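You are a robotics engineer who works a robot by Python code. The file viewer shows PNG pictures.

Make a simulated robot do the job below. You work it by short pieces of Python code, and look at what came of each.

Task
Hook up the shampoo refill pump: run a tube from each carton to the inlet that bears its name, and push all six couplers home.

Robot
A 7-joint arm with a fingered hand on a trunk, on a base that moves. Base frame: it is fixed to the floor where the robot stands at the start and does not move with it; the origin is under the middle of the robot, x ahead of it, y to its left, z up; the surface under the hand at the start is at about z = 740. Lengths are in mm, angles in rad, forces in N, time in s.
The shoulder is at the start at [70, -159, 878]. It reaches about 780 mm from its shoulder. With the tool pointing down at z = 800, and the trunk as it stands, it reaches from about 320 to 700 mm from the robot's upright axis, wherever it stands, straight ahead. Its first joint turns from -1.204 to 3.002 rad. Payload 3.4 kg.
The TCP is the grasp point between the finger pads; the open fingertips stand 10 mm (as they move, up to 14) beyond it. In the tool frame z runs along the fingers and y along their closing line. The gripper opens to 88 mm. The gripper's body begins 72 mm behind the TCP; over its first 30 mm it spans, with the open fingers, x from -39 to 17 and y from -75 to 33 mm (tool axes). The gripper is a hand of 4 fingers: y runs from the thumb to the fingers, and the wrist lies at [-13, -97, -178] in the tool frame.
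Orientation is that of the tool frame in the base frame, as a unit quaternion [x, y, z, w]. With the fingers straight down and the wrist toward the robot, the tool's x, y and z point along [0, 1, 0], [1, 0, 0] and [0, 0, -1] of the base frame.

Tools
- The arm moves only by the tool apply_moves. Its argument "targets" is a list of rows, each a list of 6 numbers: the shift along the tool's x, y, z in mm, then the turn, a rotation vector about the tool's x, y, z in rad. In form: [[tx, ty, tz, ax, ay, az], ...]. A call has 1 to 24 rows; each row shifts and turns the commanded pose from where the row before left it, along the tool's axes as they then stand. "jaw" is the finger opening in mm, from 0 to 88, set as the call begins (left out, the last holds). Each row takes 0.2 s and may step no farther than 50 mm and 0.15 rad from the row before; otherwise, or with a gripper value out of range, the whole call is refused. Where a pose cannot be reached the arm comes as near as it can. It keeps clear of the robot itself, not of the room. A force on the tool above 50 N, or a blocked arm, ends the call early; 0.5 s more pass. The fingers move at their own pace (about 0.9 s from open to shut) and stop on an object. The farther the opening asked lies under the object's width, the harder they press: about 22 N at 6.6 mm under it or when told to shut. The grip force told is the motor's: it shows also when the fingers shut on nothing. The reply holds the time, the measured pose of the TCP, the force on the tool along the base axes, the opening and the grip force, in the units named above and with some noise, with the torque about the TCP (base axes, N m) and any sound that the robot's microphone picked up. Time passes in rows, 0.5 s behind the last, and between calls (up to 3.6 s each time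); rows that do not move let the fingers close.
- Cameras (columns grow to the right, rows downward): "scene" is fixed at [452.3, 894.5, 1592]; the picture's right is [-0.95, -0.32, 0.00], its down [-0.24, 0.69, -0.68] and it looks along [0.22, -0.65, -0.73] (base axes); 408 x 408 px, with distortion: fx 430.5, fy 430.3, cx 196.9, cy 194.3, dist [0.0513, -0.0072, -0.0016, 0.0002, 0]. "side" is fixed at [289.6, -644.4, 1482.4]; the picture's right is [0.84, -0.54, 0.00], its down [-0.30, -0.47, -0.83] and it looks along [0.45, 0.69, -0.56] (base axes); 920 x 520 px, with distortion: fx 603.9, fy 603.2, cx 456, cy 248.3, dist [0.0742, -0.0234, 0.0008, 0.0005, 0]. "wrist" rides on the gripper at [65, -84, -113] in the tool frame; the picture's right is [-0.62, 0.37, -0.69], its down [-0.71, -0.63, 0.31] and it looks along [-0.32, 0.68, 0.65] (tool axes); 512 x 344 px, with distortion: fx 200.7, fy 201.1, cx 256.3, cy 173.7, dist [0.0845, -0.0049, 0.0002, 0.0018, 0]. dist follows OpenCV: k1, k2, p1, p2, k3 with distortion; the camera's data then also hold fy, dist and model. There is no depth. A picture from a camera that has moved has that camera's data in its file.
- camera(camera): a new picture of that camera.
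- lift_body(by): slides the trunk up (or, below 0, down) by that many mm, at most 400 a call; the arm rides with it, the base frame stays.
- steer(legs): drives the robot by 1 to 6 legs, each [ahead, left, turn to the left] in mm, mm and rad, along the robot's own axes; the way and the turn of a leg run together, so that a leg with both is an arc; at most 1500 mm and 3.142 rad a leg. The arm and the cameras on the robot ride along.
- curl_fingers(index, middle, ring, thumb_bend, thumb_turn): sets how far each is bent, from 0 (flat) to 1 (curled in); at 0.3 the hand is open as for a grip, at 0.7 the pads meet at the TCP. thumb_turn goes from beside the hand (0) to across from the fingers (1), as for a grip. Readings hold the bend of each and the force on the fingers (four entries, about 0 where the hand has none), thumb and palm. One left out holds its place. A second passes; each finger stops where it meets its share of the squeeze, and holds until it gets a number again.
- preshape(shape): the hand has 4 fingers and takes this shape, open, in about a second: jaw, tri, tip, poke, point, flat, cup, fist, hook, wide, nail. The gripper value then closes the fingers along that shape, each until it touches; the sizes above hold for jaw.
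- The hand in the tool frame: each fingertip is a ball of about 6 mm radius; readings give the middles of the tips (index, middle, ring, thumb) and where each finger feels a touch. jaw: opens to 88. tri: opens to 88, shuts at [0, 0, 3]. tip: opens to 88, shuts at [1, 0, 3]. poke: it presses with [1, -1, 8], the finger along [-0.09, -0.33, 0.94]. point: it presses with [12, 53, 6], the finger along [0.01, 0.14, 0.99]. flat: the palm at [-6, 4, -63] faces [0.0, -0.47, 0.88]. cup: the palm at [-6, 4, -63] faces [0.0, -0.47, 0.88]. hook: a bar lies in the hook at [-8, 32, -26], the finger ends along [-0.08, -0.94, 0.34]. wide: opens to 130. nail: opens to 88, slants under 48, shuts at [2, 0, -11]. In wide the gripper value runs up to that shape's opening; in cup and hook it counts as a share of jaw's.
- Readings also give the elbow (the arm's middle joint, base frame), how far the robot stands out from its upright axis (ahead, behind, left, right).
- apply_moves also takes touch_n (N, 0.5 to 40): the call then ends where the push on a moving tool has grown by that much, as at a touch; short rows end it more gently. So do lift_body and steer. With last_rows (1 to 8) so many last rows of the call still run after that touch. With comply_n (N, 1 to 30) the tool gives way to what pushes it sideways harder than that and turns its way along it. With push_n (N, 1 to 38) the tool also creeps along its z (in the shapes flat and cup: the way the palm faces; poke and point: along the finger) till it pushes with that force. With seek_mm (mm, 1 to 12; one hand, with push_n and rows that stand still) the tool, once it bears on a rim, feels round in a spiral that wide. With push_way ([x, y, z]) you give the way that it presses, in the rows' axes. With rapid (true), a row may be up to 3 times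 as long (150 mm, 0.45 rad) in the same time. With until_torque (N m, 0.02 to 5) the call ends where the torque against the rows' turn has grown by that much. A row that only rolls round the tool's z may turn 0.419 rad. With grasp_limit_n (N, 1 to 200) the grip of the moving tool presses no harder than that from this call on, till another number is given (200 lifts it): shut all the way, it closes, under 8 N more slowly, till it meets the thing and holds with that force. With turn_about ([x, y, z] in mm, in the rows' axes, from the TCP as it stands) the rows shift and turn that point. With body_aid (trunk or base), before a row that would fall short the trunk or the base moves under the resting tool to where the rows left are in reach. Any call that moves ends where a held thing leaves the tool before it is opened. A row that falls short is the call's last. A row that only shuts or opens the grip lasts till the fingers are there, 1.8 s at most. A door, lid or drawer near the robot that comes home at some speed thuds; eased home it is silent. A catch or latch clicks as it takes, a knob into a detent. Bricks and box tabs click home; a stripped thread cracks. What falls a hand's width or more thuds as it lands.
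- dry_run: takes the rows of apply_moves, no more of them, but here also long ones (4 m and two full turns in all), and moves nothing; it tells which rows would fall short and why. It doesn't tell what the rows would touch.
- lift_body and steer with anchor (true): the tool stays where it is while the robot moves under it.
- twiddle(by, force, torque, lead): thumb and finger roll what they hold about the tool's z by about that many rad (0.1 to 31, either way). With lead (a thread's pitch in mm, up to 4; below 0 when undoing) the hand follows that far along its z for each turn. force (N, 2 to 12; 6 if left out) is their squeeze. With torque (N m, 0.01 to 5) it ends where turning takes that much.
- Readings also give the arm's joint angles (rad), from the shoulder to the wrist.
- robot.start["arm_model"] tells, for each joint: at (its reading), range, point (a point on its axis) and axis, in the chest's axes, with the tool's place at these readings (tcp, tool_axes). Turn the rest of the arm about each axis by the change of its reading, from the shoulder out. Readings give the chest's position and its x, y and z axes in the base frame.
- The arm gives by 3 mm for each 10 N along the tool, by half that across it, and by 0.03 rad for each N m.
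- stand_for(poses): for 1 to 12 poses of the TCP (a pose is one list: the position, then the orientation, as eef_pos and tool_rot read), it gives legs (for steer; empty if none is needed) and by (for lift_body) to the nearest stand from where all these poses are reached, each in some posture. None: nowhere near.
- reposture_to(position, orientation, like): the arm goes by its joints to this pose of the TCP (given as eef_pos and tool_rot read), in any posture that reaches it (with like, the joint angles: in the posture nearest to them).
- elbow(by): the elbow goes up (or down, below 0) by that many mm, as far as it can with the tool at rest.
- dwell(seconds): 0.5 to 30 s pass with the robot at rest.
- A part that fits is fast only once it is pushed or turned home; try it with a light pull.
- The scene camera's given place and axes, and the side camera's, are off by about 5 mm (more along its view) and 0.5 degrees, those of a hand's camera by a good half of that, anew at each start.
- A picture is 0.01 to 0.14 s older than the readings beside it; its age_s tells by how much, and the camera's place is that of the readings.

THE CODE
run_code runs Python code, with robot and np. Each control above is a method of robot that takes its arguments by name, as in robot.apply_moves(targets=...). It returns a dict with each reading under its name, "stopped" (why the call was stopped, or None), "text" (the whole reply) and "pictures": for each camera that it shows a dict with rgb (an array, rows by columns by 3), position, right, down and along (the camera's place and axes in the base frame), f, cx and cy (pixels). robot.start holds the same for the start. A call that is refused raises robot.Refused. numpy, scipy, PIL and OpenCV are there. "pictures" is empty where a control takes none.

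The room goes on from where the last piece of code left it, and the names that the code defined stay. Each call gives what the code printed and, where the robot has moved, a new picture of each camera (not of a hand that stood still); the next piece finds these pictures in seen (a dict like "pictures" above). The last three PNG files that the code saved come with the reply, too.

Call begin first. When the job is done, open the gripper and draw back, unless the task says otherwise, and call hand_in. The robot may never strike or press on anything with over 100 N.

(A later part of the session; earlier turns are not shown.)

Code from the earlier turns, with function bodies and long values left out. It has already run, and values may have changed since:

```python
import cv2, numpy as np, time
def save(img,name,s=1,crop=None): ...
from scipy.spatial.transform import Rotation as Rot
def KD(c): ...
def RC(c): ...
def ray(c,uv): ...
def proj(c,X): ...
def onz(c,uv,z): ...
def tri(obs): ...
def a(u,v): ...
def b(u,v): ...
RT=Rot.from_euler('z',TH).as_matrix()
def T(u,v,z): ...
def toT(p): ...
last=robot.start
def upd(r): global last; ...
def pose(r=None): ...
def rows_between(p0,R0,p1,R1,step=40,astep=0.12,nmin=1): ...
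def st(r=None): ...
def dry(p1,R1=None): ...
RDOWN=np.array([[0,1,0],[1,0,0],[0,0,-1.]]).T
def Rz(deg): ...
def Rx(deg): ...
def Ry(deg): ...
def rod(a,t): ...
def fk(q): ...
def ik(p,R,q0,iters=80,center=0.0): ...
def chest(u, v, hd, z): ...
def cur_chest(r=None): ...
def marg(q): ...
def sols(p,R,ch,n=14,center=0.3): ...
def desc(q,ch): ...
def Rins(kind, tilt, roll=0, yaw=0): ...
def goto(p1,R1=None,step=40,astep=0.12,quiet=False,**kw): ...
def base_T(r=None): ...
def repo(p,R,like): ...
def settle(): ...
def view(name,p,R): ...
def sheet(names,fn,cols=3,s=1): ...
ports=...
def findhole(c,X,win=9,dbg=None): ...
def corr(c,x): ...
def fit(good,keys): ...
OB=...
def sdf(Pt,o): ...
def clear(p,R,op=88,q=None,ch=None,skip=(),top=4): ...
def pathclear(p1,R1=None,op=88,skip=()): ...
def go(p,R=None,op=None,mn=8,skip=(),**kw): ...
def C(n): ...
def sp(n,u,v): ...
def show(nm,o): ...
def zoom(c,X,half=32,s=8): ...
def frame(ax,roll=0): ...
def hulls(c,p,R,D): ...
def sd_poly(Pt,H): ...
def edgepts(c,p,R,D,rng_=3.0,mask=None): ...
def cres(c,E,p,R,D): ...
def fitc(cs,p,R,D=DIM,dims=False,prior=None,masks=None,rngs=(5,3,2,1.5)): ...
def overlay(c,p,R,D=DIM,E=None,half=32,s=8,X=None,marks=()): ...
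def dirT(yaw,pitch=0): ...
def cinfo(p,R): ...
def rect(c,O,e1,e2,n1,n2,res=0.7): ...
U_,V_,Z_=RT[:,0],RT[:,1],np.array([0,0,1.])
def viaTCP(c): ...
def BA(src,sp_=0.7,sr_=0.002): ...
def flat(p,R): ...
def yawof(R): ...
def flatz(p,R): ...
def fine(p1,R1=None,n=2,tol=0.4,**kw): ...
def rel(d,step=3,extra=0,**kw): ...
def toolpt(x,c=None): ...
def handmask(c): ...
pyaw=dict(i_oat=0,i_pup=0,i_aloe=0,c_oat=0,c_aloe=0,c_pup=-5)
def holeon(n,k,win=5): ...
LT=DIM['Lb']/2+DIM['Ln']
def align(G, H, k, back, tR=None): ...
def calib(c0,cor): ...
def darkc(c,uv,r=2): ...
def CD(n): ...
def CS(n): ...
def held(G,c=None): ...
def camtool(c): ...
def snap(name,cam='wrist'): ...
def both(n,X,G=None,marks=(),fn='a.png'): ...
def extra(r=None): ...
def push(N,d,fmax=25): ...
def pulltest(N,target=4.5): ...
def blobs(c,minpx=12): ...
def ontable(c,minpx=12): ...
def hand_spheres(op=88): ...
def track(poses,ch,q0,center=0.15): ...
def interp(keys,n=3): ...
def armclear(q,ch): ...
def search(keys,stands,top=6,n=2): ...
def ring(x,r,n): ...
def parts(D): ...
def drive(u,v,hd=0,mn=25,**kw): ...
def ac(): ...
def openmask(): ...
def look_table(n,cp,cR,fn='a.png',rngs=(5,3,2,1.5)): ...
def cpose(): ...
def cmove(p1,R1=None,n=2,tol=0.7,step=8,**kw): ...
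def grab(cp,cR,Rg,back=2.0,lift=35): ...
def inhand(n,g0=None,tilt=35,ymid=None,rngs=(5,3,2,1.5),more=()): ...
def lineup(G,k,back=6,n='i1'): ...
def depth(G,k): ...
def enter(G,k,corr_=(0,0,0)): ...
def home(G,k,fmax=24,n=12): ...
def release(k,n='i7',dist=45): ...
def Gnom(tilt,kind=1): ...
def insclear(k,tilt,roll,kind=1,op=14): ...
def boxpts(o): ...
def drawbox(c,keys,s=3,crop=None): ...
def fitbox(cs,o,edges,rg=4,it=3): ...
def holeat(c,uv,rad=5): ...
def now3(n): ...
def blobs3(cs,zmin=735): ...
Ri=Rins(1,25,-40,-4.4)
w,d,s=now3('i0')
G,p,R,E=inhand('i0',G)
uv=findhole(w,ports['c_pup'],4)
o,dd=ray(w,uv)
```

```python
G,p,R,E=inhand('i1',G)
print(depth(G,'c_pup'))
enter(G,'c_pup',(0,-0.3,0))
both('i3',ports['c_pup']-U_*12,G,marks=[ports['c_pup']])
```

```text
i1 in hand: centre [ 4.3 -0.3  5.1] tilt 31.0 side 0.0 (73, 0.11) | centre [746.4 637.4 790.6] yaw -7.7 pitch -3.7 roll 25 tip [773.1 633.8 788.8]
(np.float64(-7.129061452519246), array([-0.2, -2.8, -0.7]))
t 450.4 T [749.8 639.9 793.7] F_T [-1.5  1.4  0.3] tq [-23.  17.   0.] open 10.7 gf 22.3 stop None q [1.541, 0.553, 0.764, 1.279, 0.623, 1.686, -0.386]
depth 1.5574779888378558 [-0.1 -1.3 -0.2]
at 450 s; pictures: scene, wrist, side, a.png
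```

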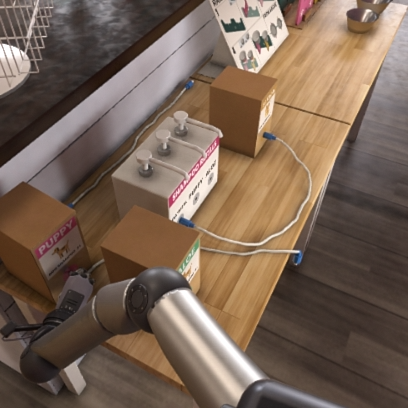

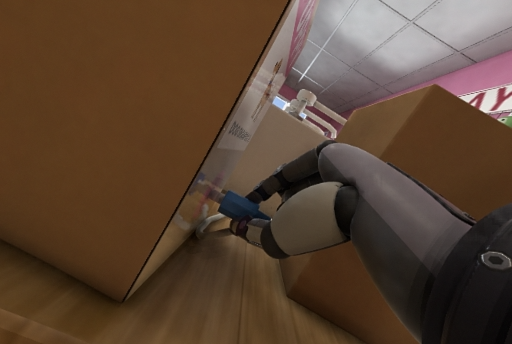

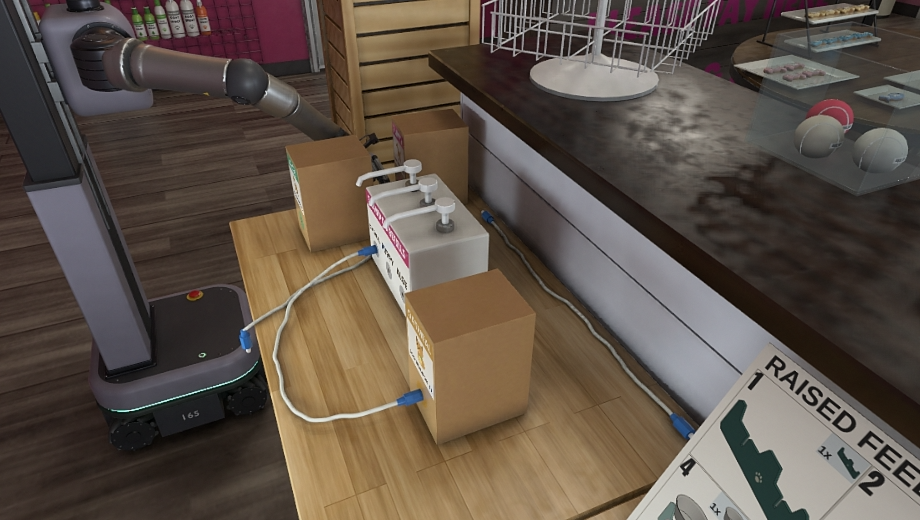

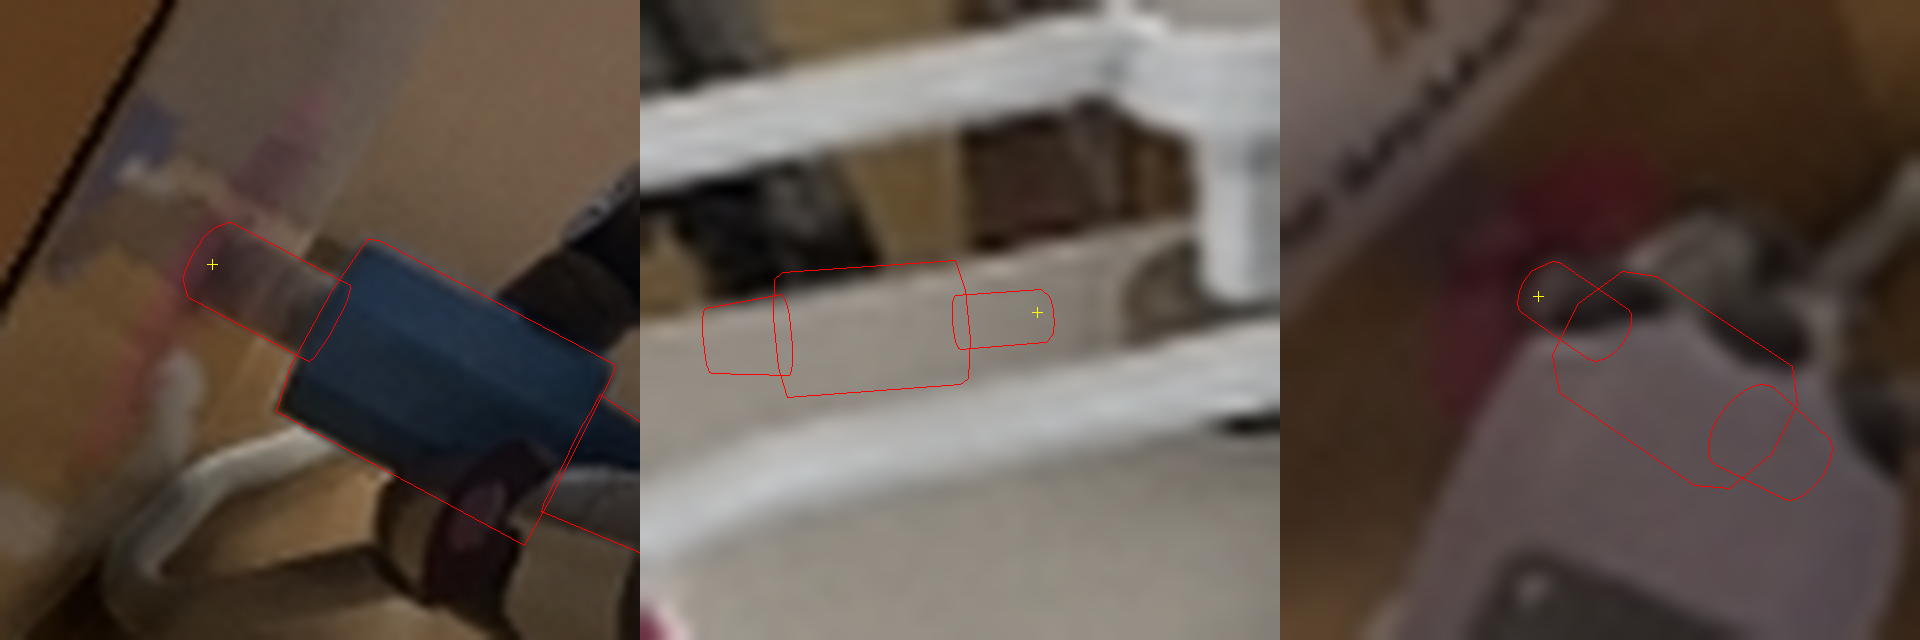

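```python
def square(G,k,dlat=(0,0,0)):
    p,R=cpose();tip=p+R@(G[0]+G[1][:,0]*LT)
    p1,R1=align(G,tip+T(*dlat),k,0,R);cmove(p1,R1,n=1,step=1,touch_n=8)
G,p,R,E=inhand('i3',G,rngs=(2,1.5))
square(G,'c_pup',(0,0.7,0));print(depth(G,'c_pup'))
snd=home(G,'c_pup',fmax=7,n=4)
both('i3',ports['c_pup']-U_*12,G,marks=[ports['c_pup']]);G_,p,R,E=inhand('i3',G,rngs=(3,2,1.5))
```

```text
i3 in hand: centre [ 4.3 -0.3  5. ] tilt 30.7 side 0.0 (63, 0.12) | centre [755.1 638.2 791.1] yaw -7.4 pitch -3.6 roll 27 tip [781.8 634.7 789.5]
  cam TCP [749.5 637.7 791.9] target [748.8 639.1 791.3] F [-1.1  0.3 -0.1]
(np.float64(2.2795953128008), array([-0.1, -1.9,  0.5]))
T [752.2 638.1 791.6] F [-3.7  0.8  0.3] tq [-21.   7. -30.] op 10.7 ff 20.6 21.2 tip [0.3, 11.5, 3.4] [0.3, -11.7, 2.1] [] 
      depth 4.5 [-0.1 -1.   0.9]
T [751.2 637.9 789.9] F [-5.5  1.2  0.3] tq [ -8. -11. -60.] op 10.7 ff 21.0 21.3 tip [0.3, 11.5, 3.4] [0.3, -11.7, 2.1] [] 
      depth 5.3 [-0.1 -1.8 -0.1]
T [755.3 637.8 792. ] F [-5.1  1.4  0.2] tq [ 20.   3. -50.] op 10.7 ff 20.9 21.4 tip [0.3, 11.5, 3.4] [0.3, -11.7, 2.1] [] 
      depth 6.7 [-0.2 -2.   0.9]
T [755.  639.1 790.8] F [-8.3  1.3  0.6] tq [-21.   7. -30.] op 10.7 ff 20.9 21.6 tip [0.3, 11.5, 3.4] [0.3, -11.7, 2.1] [] 
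      depth 8.1 [-0.3 -3.7  0.3]
i3 in hand: centre [ 3.7 -0.3  4.8] tilt 32.8 side 0.0 (58, 0.1) | centre [760.6 633.8 789.9] yaw -5.9 pitch -2.0 roll 27 tip [787.4 631.  789. ]
at 457 s; pictures: scene, wrist, side, a.png
```

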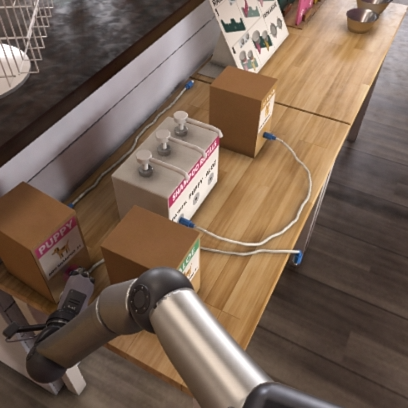

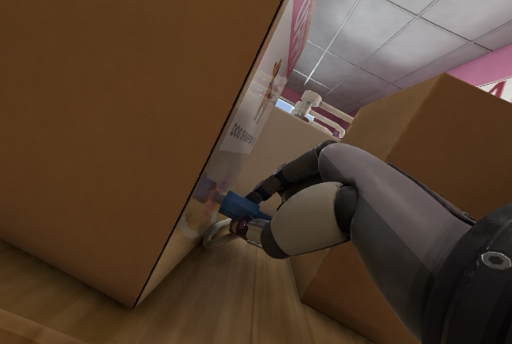

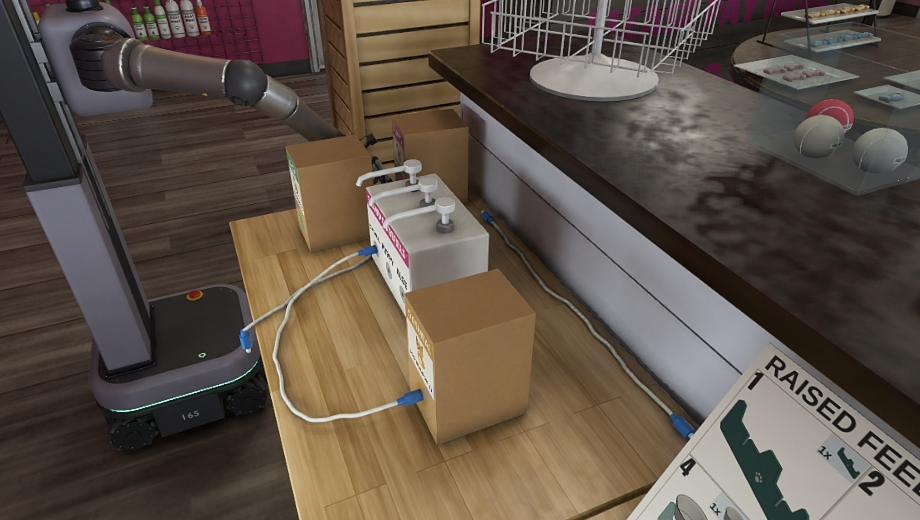

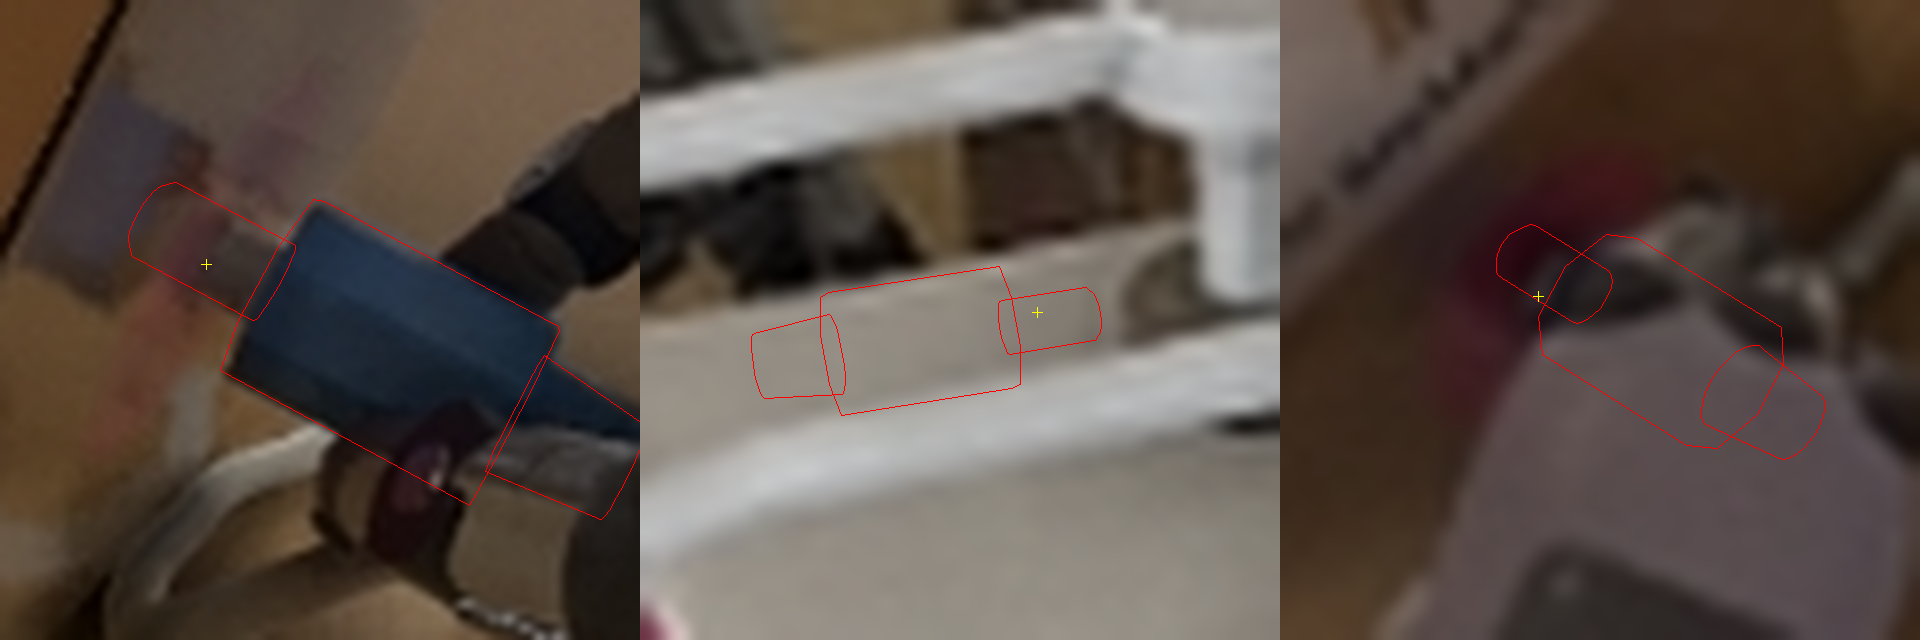

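```python
G=G_
snd=home(G,'c_pup',fmax=21,n=7)
both('i4',ports['c_pup']-U_*12,G,marks=[ports['c_pup']])
```

```text
T [756.3 639.1 792.1] F [-9.2  1.3  0.5] tq [ 26.  25. -40.] op 10.7 ff 20.8 21.4 tip [0.3, 11.5, 3.4] [0.3, -11.7, 2.1] [] 
      depth 8.3 [-0.1 -1.8 -0.2]
T [757.2 638.2 792.2] F [-12.1   1.3   0.8] tq [ 36.  26. -50.] op 10.7 ff 21.0 21.5 tip [0.3, 11.5, 3.4] [0.3, -11.7, 2.1] [] 
      depth 9.2 [-0.1 -1.6 -0.5]
T [757.8 638.5 793.6] F [-14.5   1.6   0.3] tq [-13.  18. -30.] op 10.8 ff 21.0 21.6 tip [0.3, 11.5, 3.4] [-0.9, -12.1, 2.3] [] 
      depth 9.6 [-0.1 -1.2 -0.7]
T [762.1 638.3 790.7] F [-12.    2.6   0.4] tq [-25.  26. -20.] op 11.2 ff 21.1 21.7 tip [-0.3, 11.2, 2.7] [0.3, -11.8, 1.8] ['heard: snap'] 
      depth 13.1 [-0.2 -2.6 -1.9]
at 461 s; pictures: scene, wrist, side, a.png
```

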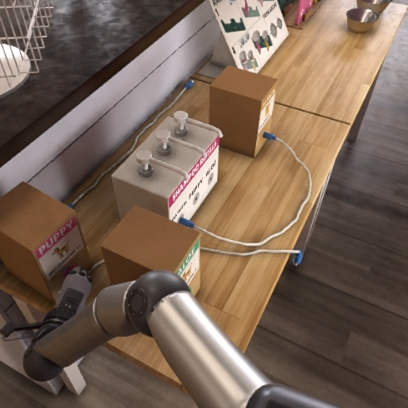

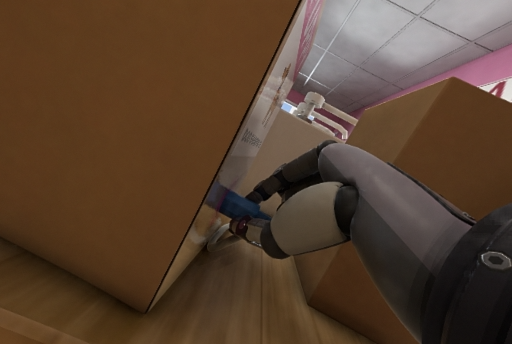

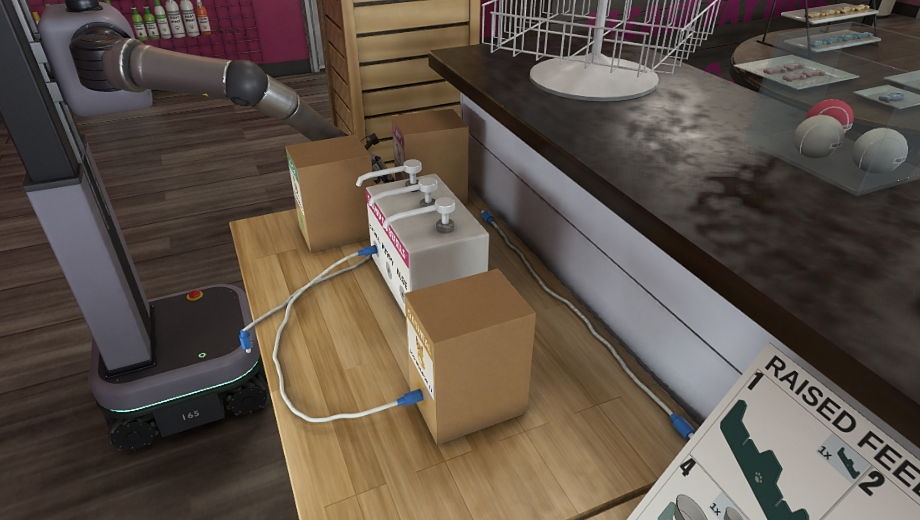

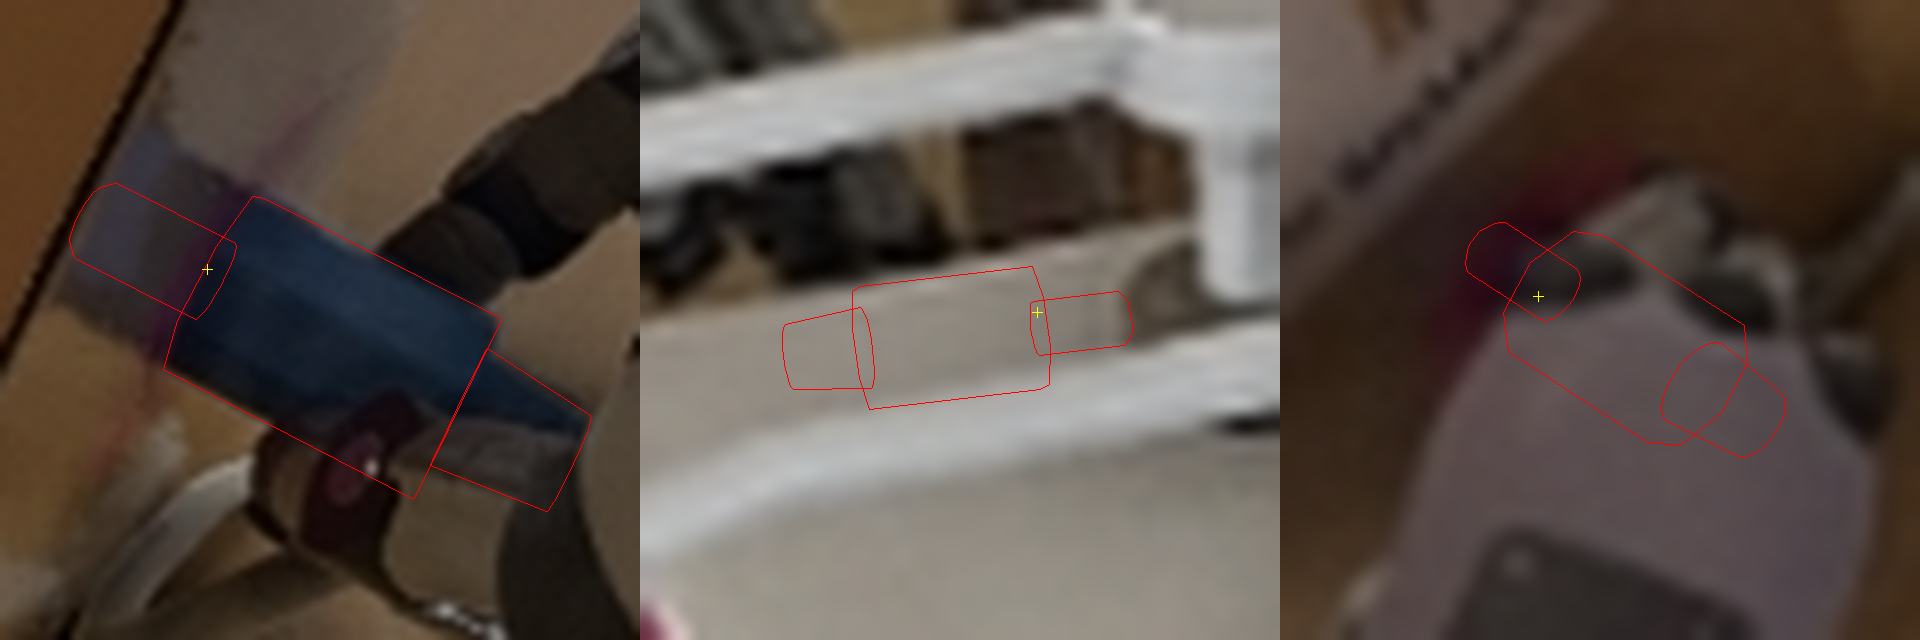

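```python
N=dirT(-4.4);pulltest(N,4)
upd(robot.apply_moves(targets=[[0]*6]*4,jaw=34))
p0,R0=pose();d_=-R0[:,2]*35+N*6;print(pathclear(p0+d_,R0,34));rel(d_,step=6);st()
both('i7',ports['c_pup']-N*15)
go(pose()[0]+T(-10,50,50),step=15);ac();snap('i8');save(zoom(C('i8'),ports['c_pup']-N*15,80,5)[0],'b.png')
```

```text
T [760.8 640.2 789.4] F [-7.8  0.9  0.3] tq [-21.   7. -50.] op 11.2 ff 20.8 21.1 tip [-0.3, 11.2, 2.7] [1.1, -12.0, 1.7] [] 
T [759.6 639.4 790.8] F [-1.9  0.4 -0.3] tq [-38.  44.  20.] op 11.3 ff 20.3 20.7 tip [-0.3, 11.2, 2.7] [1.9, -12.6, 2.4] [] 
T [759.3 639.3 791.1] F [-0.9  0.4 -1.6] tq [26. 25. 70.] op 11.1 ff 19.5 20.4 tip [-0.3, 11.2, 2.7] [1.5, -11.8, 3.0] [] 
T [760.7 638.4 790.4] F [2.4 2.  0.1] tq [ 2. 51. 40.] op 11.2 ff 19.4 21.4 tip [-0.3, 11.2, 2.7] [1.5, -11.8, 3.0] [] 
T [760.3 638.3 790.4] F [ 6.3  1.3 -0.3] tq [43. 48. 30.] op 11.1 ff 19.5 21.2 tip [-0.3, 11.2, 2.7] [1.5, -11.8, 3.0] [] 
T [759.9 638.8 792.1] F [ 4.4  2.  -0.2] tq [-2. 10. 40.] op 11.0 ff 19.5 21.5 tip [1.3, 10.0, 2.6] [1.0, -12.9, 3.2] [] 
((14, 'pup', 'thumb'), np.float64(0.0))
t 473.4 T [750.6 658.  814.3] F_T [ 0.2 -0.4 -0.3] tq [18. 13. 10.] open 34.8 gf 0.0 stop None q [1.609, 0.574, 0.747, 1.41, 0.586, 1.735, -0.325]
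t 475.2 T [738.4 707.6 863.8] F_T [-0.   0.1  0.3] tq [-10.  -2. -30.] open 34.8 gf 0.1 stop None q [1.724, 0.546, 0.792, 1.576, 0.66, 1.892, -0.351]
   clear [(42, 'pup', 'fing'), (72, 'aloe', 'fing'), (101, 'table', 'thumb'), (138, 'slat', 'forearm')] elbow [ 489.9  722.6 1096.4]
at 475 s; pictures: scene, wrist, side, a.png, b.png
```

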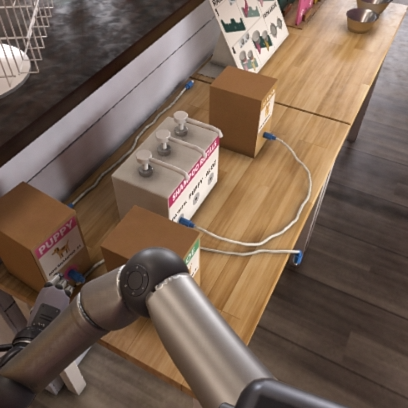

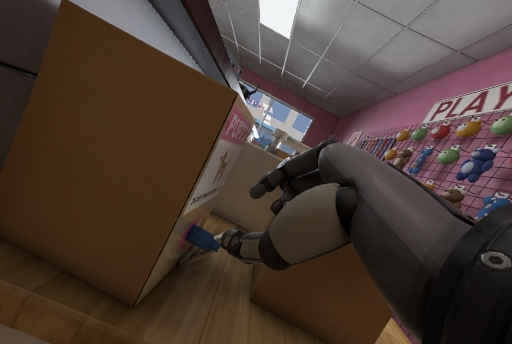

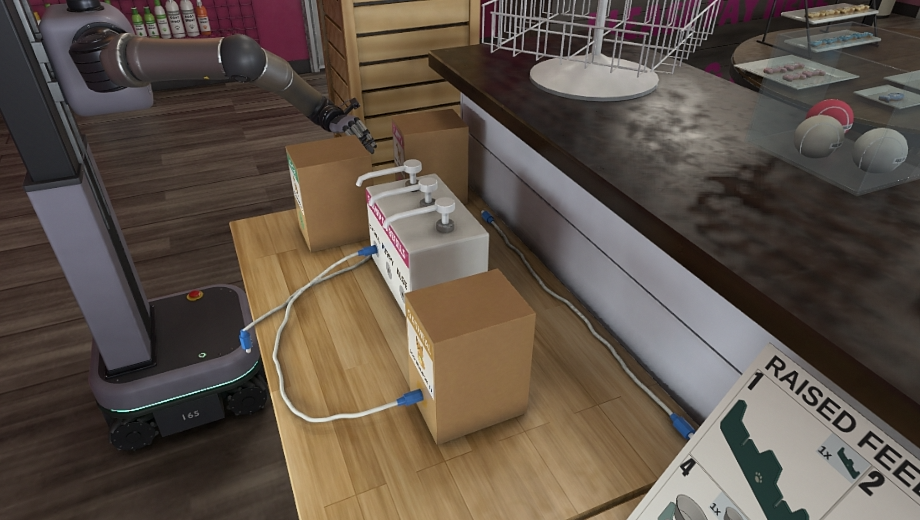

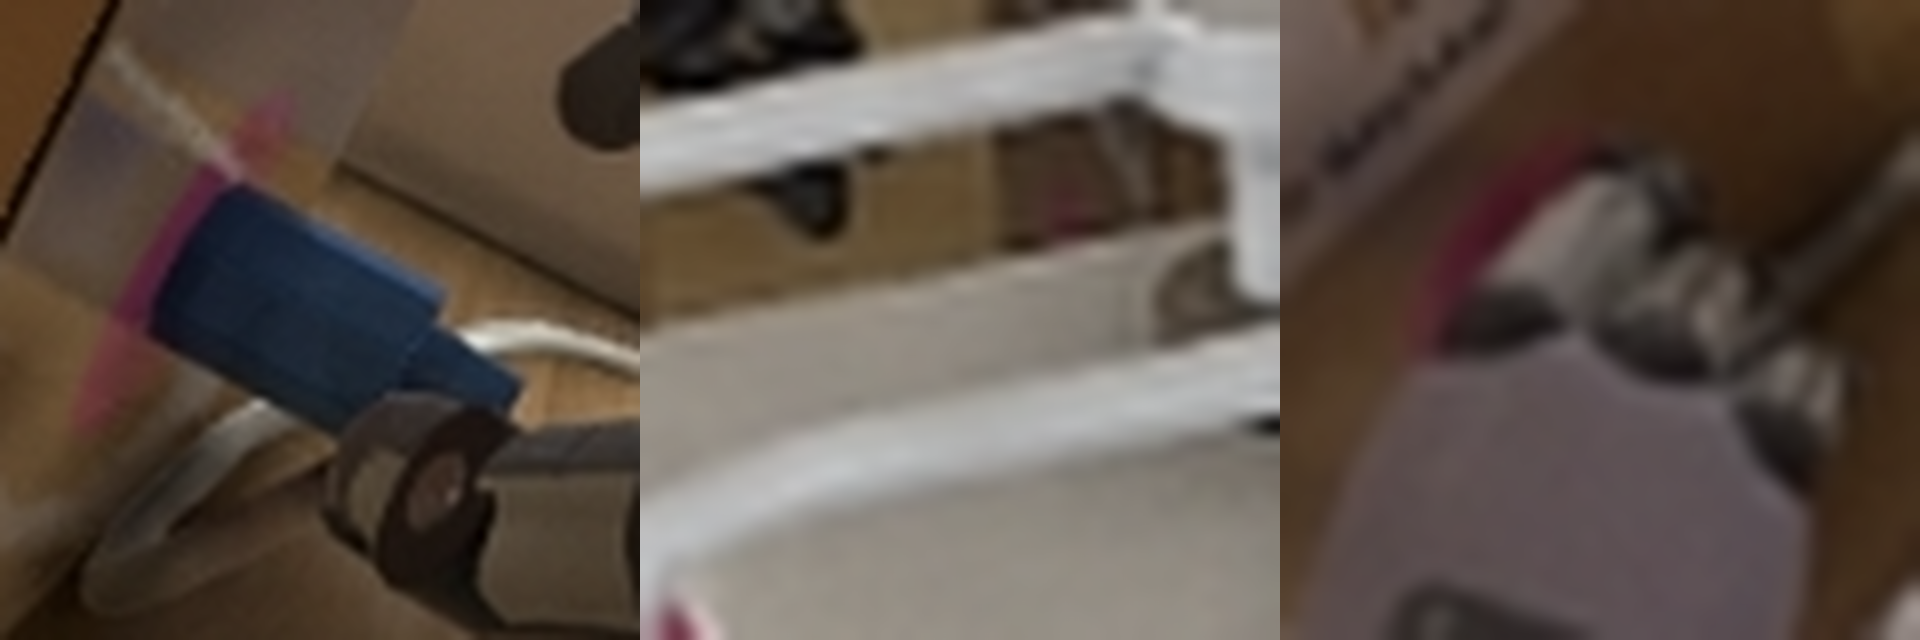

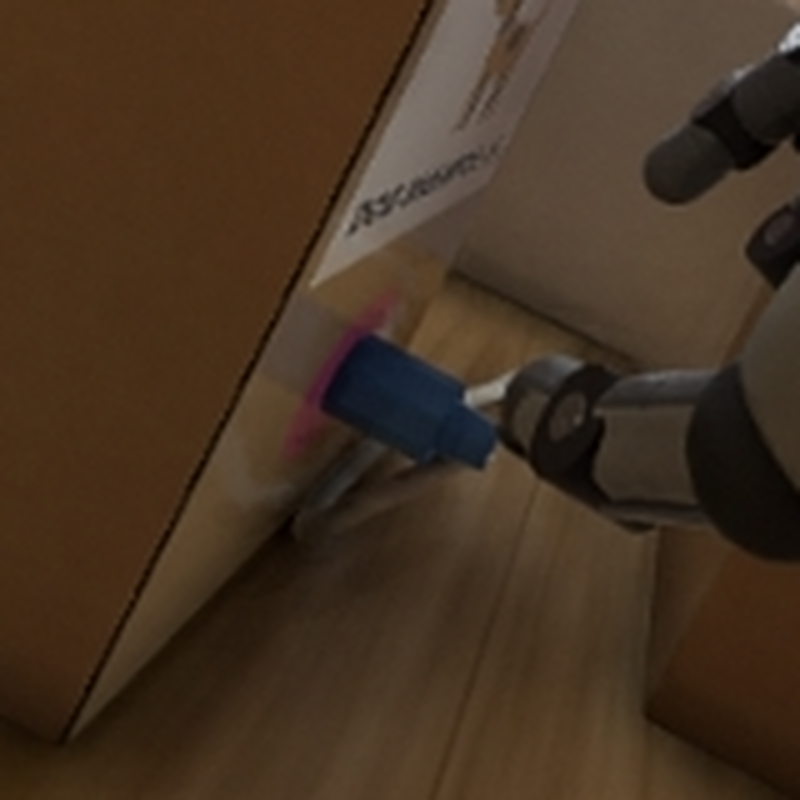

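```python
go(T(690,760,1030),Rins(1,20,-10,20),step=25);ac()
go(T(620,760,1060),RT@RDOWN,step=25);ac()
drive(-60,1000,0);drive(-60,620,0);st();ac()
w,d,s=now3('d0');blobs3([d,s],650)
save(np.hstack([zoom(d,T(380,340,730),50,8)[0],zoom(s,T(380,340,730),50,8)[0]]),'a.png')
```

```text
t 478.0 T [ 690.9  761.3 1029.1] F_T [ 0.6 -0.4  0.3] tq [11. -8. 10.] open 34.8 gf 0.0 stop None q [2.311, 0.942, 1.005, 2.016, 1.107, 1.667, -0.894]
   clear [(129, 'pup', 'fing'), (141, 'aloe', 'fing'), (159, 'slat', 'cam'), (211, 'counter', 'fing')] elbow [ 382.   637.8 1196.9]
t 480.7 T [ 620.9  760.4 1059.6] F_T [ 0.  -0.1  0.3] tq [ -7. -21. -20.] open 34.8 gf 0.0 stop None q [2.524, 1.342, 1.08, 2.077, 1.536, 1.37, -2.423]
   clear [(172, 'aloe', 'thumb'), (191, 'pup', 'fing'), (254, 'counter', 'fing'), (281, 'slat', 'palm')] elbow [ 300.3  581.7 1146.6]
base [ -56.1 1002.3   -0.3] None
base [-62.9 620.1  -0.2] None
t 485.5 T [ 390.3  372.8 1060.6] F_T [ 0.1 -0.2 -0.1] tq [39.  6. 20.] open 34.8 gf 0.1 stop None q [2.524, 1.346, 1.08, 2.079, 1.536, 1.37, -2.423]
   clear [(209, 'aloe', 'fing'), (215, 'spout', 'fing'), (267, 'pump', 'fing'), (304, 'knobs', 'fing')] elbow [  71.2  195.5 1145.4]
  3D blob [761.9 139.5 980.5] [1.6 1.6] [486.8 216.4] [188.7  84.7]
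  3D blob [629.6 395.7 790.3] [0.1 0.1] [368.1 250.5] [185.7 222. ]
  3D blob [366.5 313.6 719.1] [0.1 0.1] [244.4 339.6] [298.2 257.6]
  3D blob [574.8   2.5 788.1] [0.1 0.1] [410.2 397.8] [269.1 136. ]
  3D blob [ 938.2 -173.4  746.5] [1. 1.] [681.4 425.5] [188.7  84.7]
at 486 s; pictures: scene, wrist, side, a.png
```

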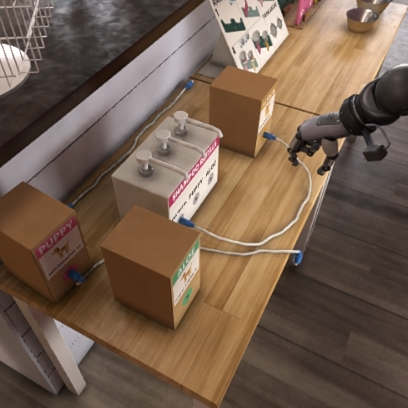

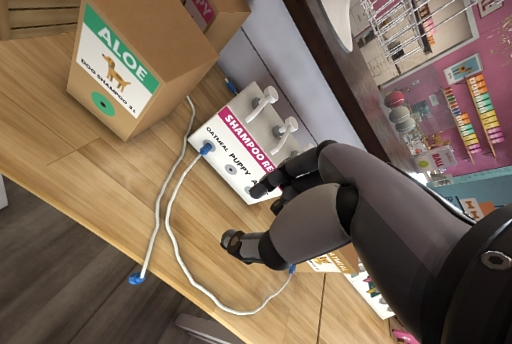

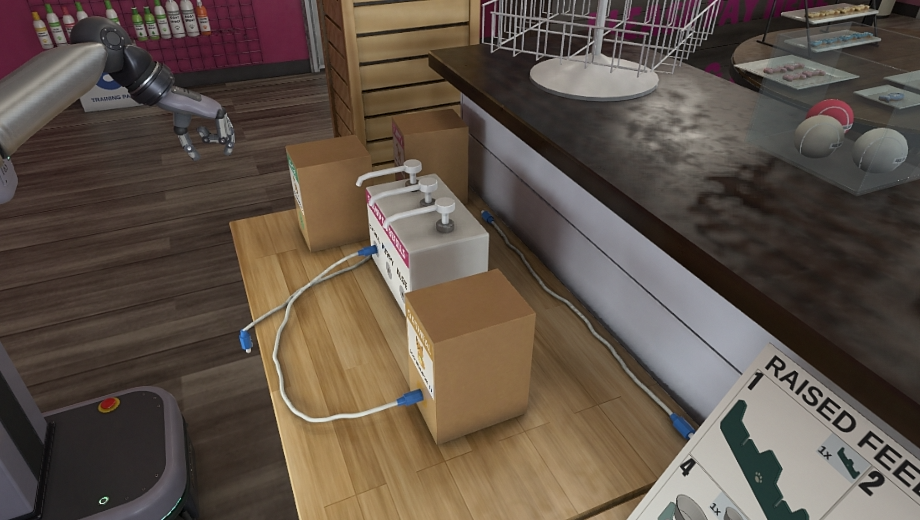

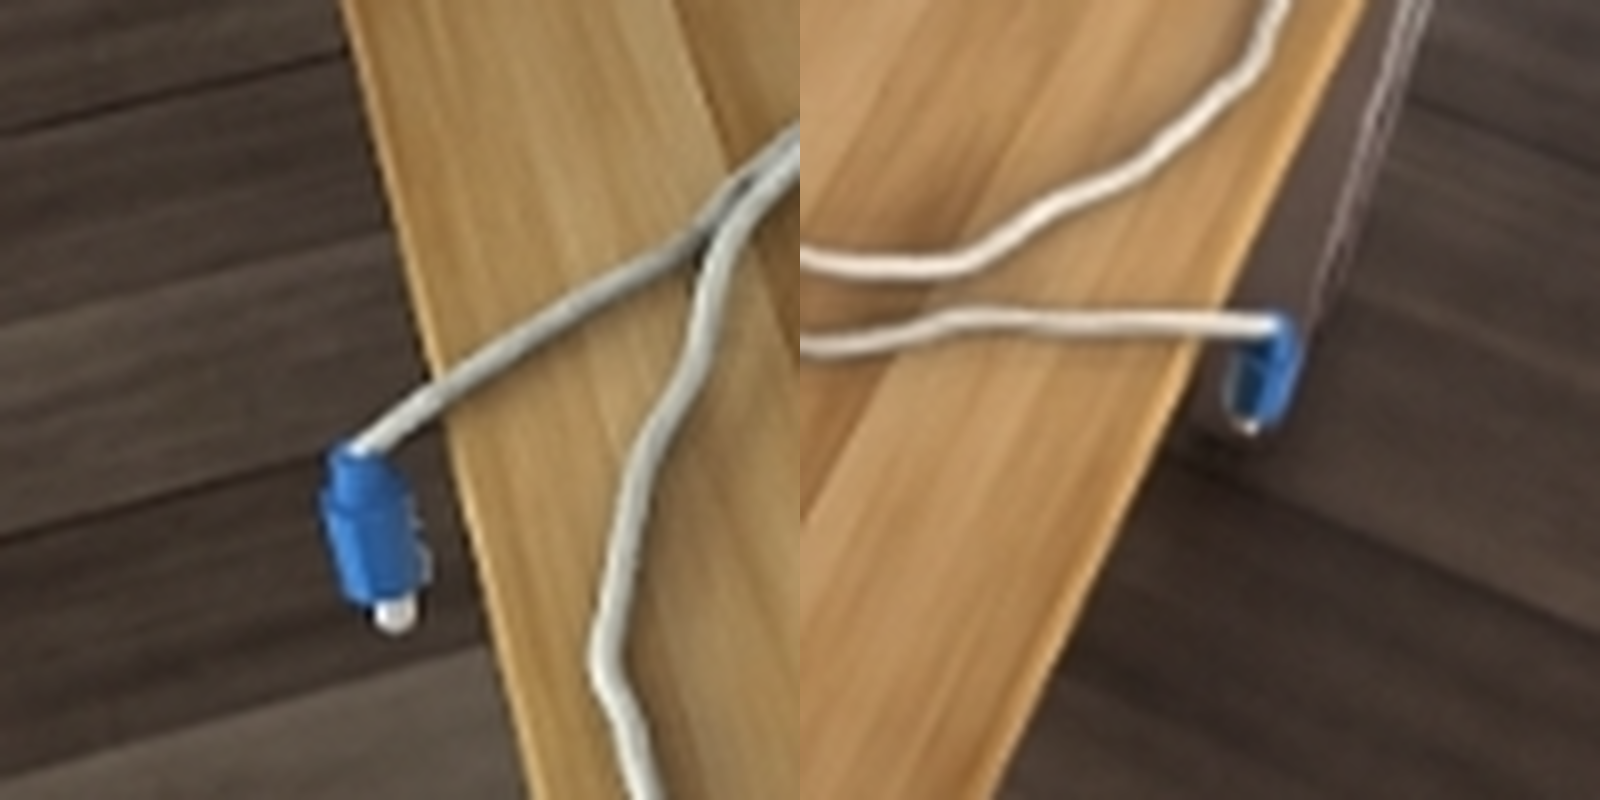

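```python
OB['table']=[680,0,288,712,680,740,0]
hc=T(366.5,313.6,716)
def Rhang(az,a=45):
    t=np.radians(a);z=np.array([np.cos(t),0,-np.sin(t)]);x=np.array([-np.sin(t),0,-np.cos(t)]);return RT@Rz(az)@np.array([x,np.cross(z,x),z]).T
for az in (0,-15,-30): print(az,clear(hc+[0,0,3],Rhang(az),36,top=2),np.degrees(Rot.from_matrix(Rhang(az).T@Rins(1,45,0,70)).magnitude()))
keys=[(hc+T(-40,15,40),Rhang(-20)),(hc,Rhang(-20)),(T(390,314,850),Rhang(-20)),(T(450,314,860),Rins(1,45,0,80)),(T(520,317,820),Rins(1,45,-10,0))]
r1=search(keys,[(u,v,0,z) for u in (-250,-150) for v in (400,500,600) for z in (1000,1100)],top=6,n=3)
r2=search([(T(540,317,800),Rins(1,45,-15,0)),(T(630,317,792),Rins(1,45,-15,0))],[(u,v,0,z) for u in (0,80) for v in (500,600,700) for z in (1000,1100)],top=4)
```

```text
0 [(17, 'table', 'thumb'), (232, 'aloe', 'fing')] 132.1450705584822
-15 [(11, 'table', 'fing'), (226, 'aloe', 'fing')] 122.9275338165448
-30 [(5, 'table', 'fing'), (218, 'aloe', 'fing')] 114.40449733788563
0.59 (-150, 600, 0, 1100) m 0.59 ac 121 [ 1.94  1.28  0.38  1.92 -1.1   0.27 -1.59] [1.71 0.4  0.58 1.23 0.82 1.13 0.02]
0.45 (-150, 500, 0, 1100) m 0.45 ac 121 [ 1.99  0.54  0.08  2.06 -0.7   0.84 -1.39] [1.65 0.21 0.7  1.17 0.9  1.29 0.  ]
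0.42 (-150, 400, 0, 1100) m 0.42 ac 121 [ 1.88  0.36  0.34  2.08 -0.32  0.92 -1.61] [ 1.5   0.02  0.93  0.95  0.84  1.46 -0.11]
0.39 (-150, 600, 0, 1000) m 0.39 ac 121 [ 1.77  1.62  0.99  2.12 -1.97 -0.29 -0.81] [2.12 0.04 0.01 1.41 1.34 0.79 0.09]
0.24 (-150, 500, 0, 1000) m 0.24 ac 121 [ 2.41  0.44 -0.07  2.27 -0.7   0.73 -1.23] [ 1.99  0.18  0.54  1.36  1.15  1.24 -0.04]
0.22 (-150, 400, 0, 1000) m 0.22 ac 121 [ 2.27  0.38  0.31  2.29 -0.17  0.78 -1.61] [ 1.8   0.06  0.85  1.16  1.05  1.49 -0.14]
0.55 (0, 700, 0, 1100) m 0.76 ac 33 [1.95 0.43 0.02 1.75 0.61 1.12 0.58] [1.76 0.42 0.2  1.3  0.74 0.97 0.28]
0.55 (0, 600, 0, 1100) m 0.69 ac 33 [1.91 0.29 0.22 1.81 0.79 1.31 0.54] [1.74 0.3  0.37 1.37 0.84 1.18 0.24]
0.55 (0, 700, 0, 1000) m 0.56 ac 33 [ 2.31  0.36 -0.11  1.95  0.7   1.01  0.49] [2.09 0.42 0.1  1.52 0.85 0.94 0.18]
0.55 (0, 500, 0, 1000) m 0.55 ac 33 [2.15 0.18 0.46 1.95 1.09 1.46 0.36] [1.96 0.19 0.54 1.52 1.04 1.38 0.09]
at 486 s; pictures: none, as the robot has not moved
```

```python
drive(-170,590,0);st();print(last['chest position'])
Rh=Rhang(-15)
ch=cur_chest()
for q in sols(hc+T(-30,10,150),Rh,ch): print(desc(q,ch))
print(dry(hc+T(-30,10,150),Rh))
```

```text
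base [-170.4  591.2    0.1] None
t 487.1 T [ 283.5  344.6 1060. ] F_T [-0.6 -1.3  0.2] tq [  8.  11. -20.] open 34.8 gf 0.0 stop None q [2.524, 1.344, 1.08, 2.079, 1.536, 1.37, -2.423]
[-70.9, 609.2, 1081.7]
q [-1.03  1.6  -2.39  2.02  1.62  0.35  1.93] m 0.12 elbow [ -64.  153. 1078.] wrist [ 199.  260. 1001.]
q [ 1.56  1.55  1.31  2.02 -1.54 -0.36 -1.21] m 0.49 elbow [ -65.  153. 1074.] wrist [ 199.  260. 1001.]
q [1.74 1.55 1.13 2.02 1.61 0.36 1.93] m 0.49 elbow [ -64.  153. 1075.] wrist [ 199.  260. 1001.]
q [ 2.42  0.28 -0.43  2.02 -1.31  0.92 -0.58] m 0.49 elbow [  97.  343. 1264.] wrist [ 199.  260. 1001.]
q [ 2.73  1.31 -0.    2.02 -1.13 -0.12 -1.46] m 0.24 elbow [ -42.  162. 1137.] wrist [ 199.  260. 1001.]
q [ 2.59  0.71 -0.25  2.02  1.62 -0.49  2.46] m 0.38 elbow [  35.  245. 1244.] wrist [ 198.  260. 1001.]
would fall short: row 6, 7, 8, 9, 10, 11, 12 (row 6: joint 7 at its end (1 is at the shoulder); short by 14.0 mm and 0.105 rad; another posture of the arm reaches the last pose; with body_aid the robot looks for a place from which the rows are in reach)
fingertips at the last pose, as now bent (base frame): [[397.0, 285.0, 864.0], [363.0, 272.0, 899.0], [366.0, 267.0, 914.0], [377.0, 243.0, 864.0]]
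at 487 s; pictures: scene, wrist, side
```

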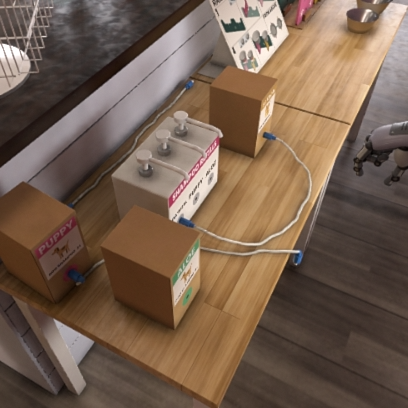

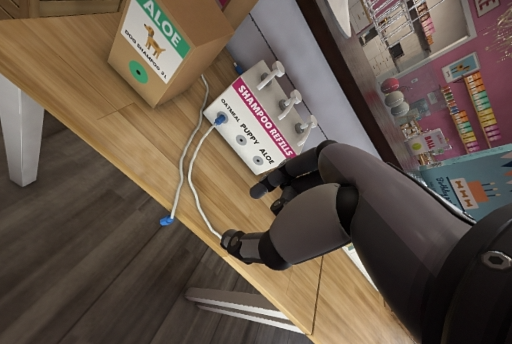

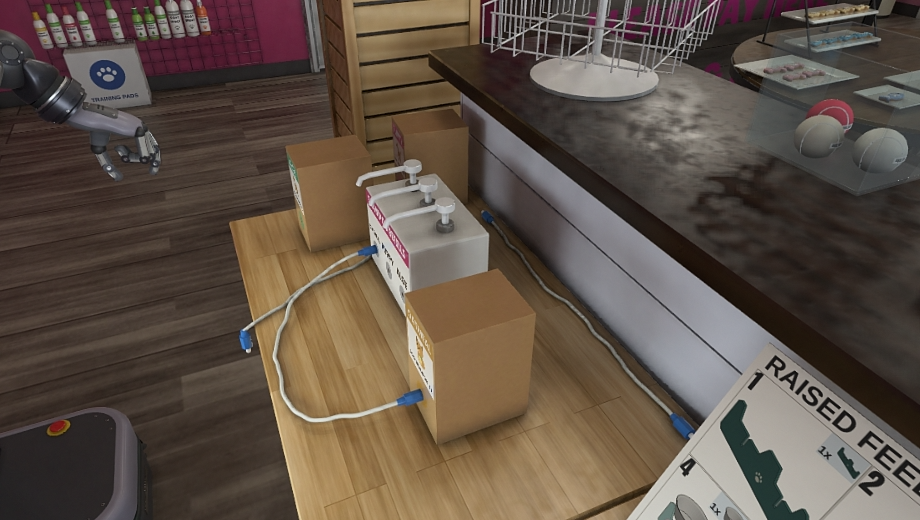

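```python
repo(hc+T(-50,10,330),Rh,[2.5,0.5,-0.3,2.1,-1.3,0.8,-0.6]);ac()
go(hc+T(-60,15,40),Rh);ac();settle();snap('d1')
go(hc+T(-30,8,22),Rh);ac();settle()
w,d,s=now3('d2')
Rv=np.array([[0,0,-1.],RT[:,1],np.cross([0,0,-1.],RT[:,1])]).T
p,R,D,Es,q=fitc([C('d1'),w,d,s],hc,Rv,masks=[openmask(),openmask(),None,None],prior=lambda p,R:[R[0,0]*10,R[1,0]*10]);print(toT(p),toT(R[:,0]*100),q)
save(np.hstack([overlay(c,p,R,E=E,half=h,s=s_) for c,E,h,s_ in zip([C('d1'),w,d],Es,(40,40,20),(7,7,14))]),'a.png')
```

```text
t 491.7 T [ 316.4  324.4 1046. ] F_T [0.6 0.2 0.6] tq [ 3. 41.  0.] open 34.8 gf 0.1 stop None q [2.801, -0.127, -0.712, 2.079, -1.621, 1.145, 0.017]
   clear [(277, 'aloe', 'fing'), (296, 'spout', 'fing'), (305, 'table', 'fing'), (341, 'pump', 'fing')] elbow [  15.6  451.8 1337.9]
t 493.8 T [304. 329. 753.] F_T [ 0.4 -0.1  0.2] tq [-2. 10. 30.] open 34.8 gf 0.0 stop None q [2.012, 0.281, -0.393, 1.958, -1.058, 1.148, -0.841]
   clear [(74, 'table', 'fing'), (265, 'aloe', 'fing'), (327, 'pump', 'fing'), (335, 'spout', 'fing')] elbow [ 153.8  345.3 1173. ]
t 495.4 T [339.2 322.1 739.7] F_T [ 0.2 -0.6 -0.4] tq [ 30.   5. -30.] open 34.8 gf 0.2 stop None q [1.944, 0.281, -0.358, 1.799, -1.068, 1.093, -0.745]
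   clear [(38, 'table', 'fing'), (241, 'aloe', 'fing'), (291, 'pump', 'fing'), (310, 'spout', 'fing')] elbow [ 162.8  346.5 1151.4]
[367.8 312.6 718.1] [  2.1   3.1 -99.9] (238, 0.46)
at 496 s; pictures: scene, wrist, side, a.png
```

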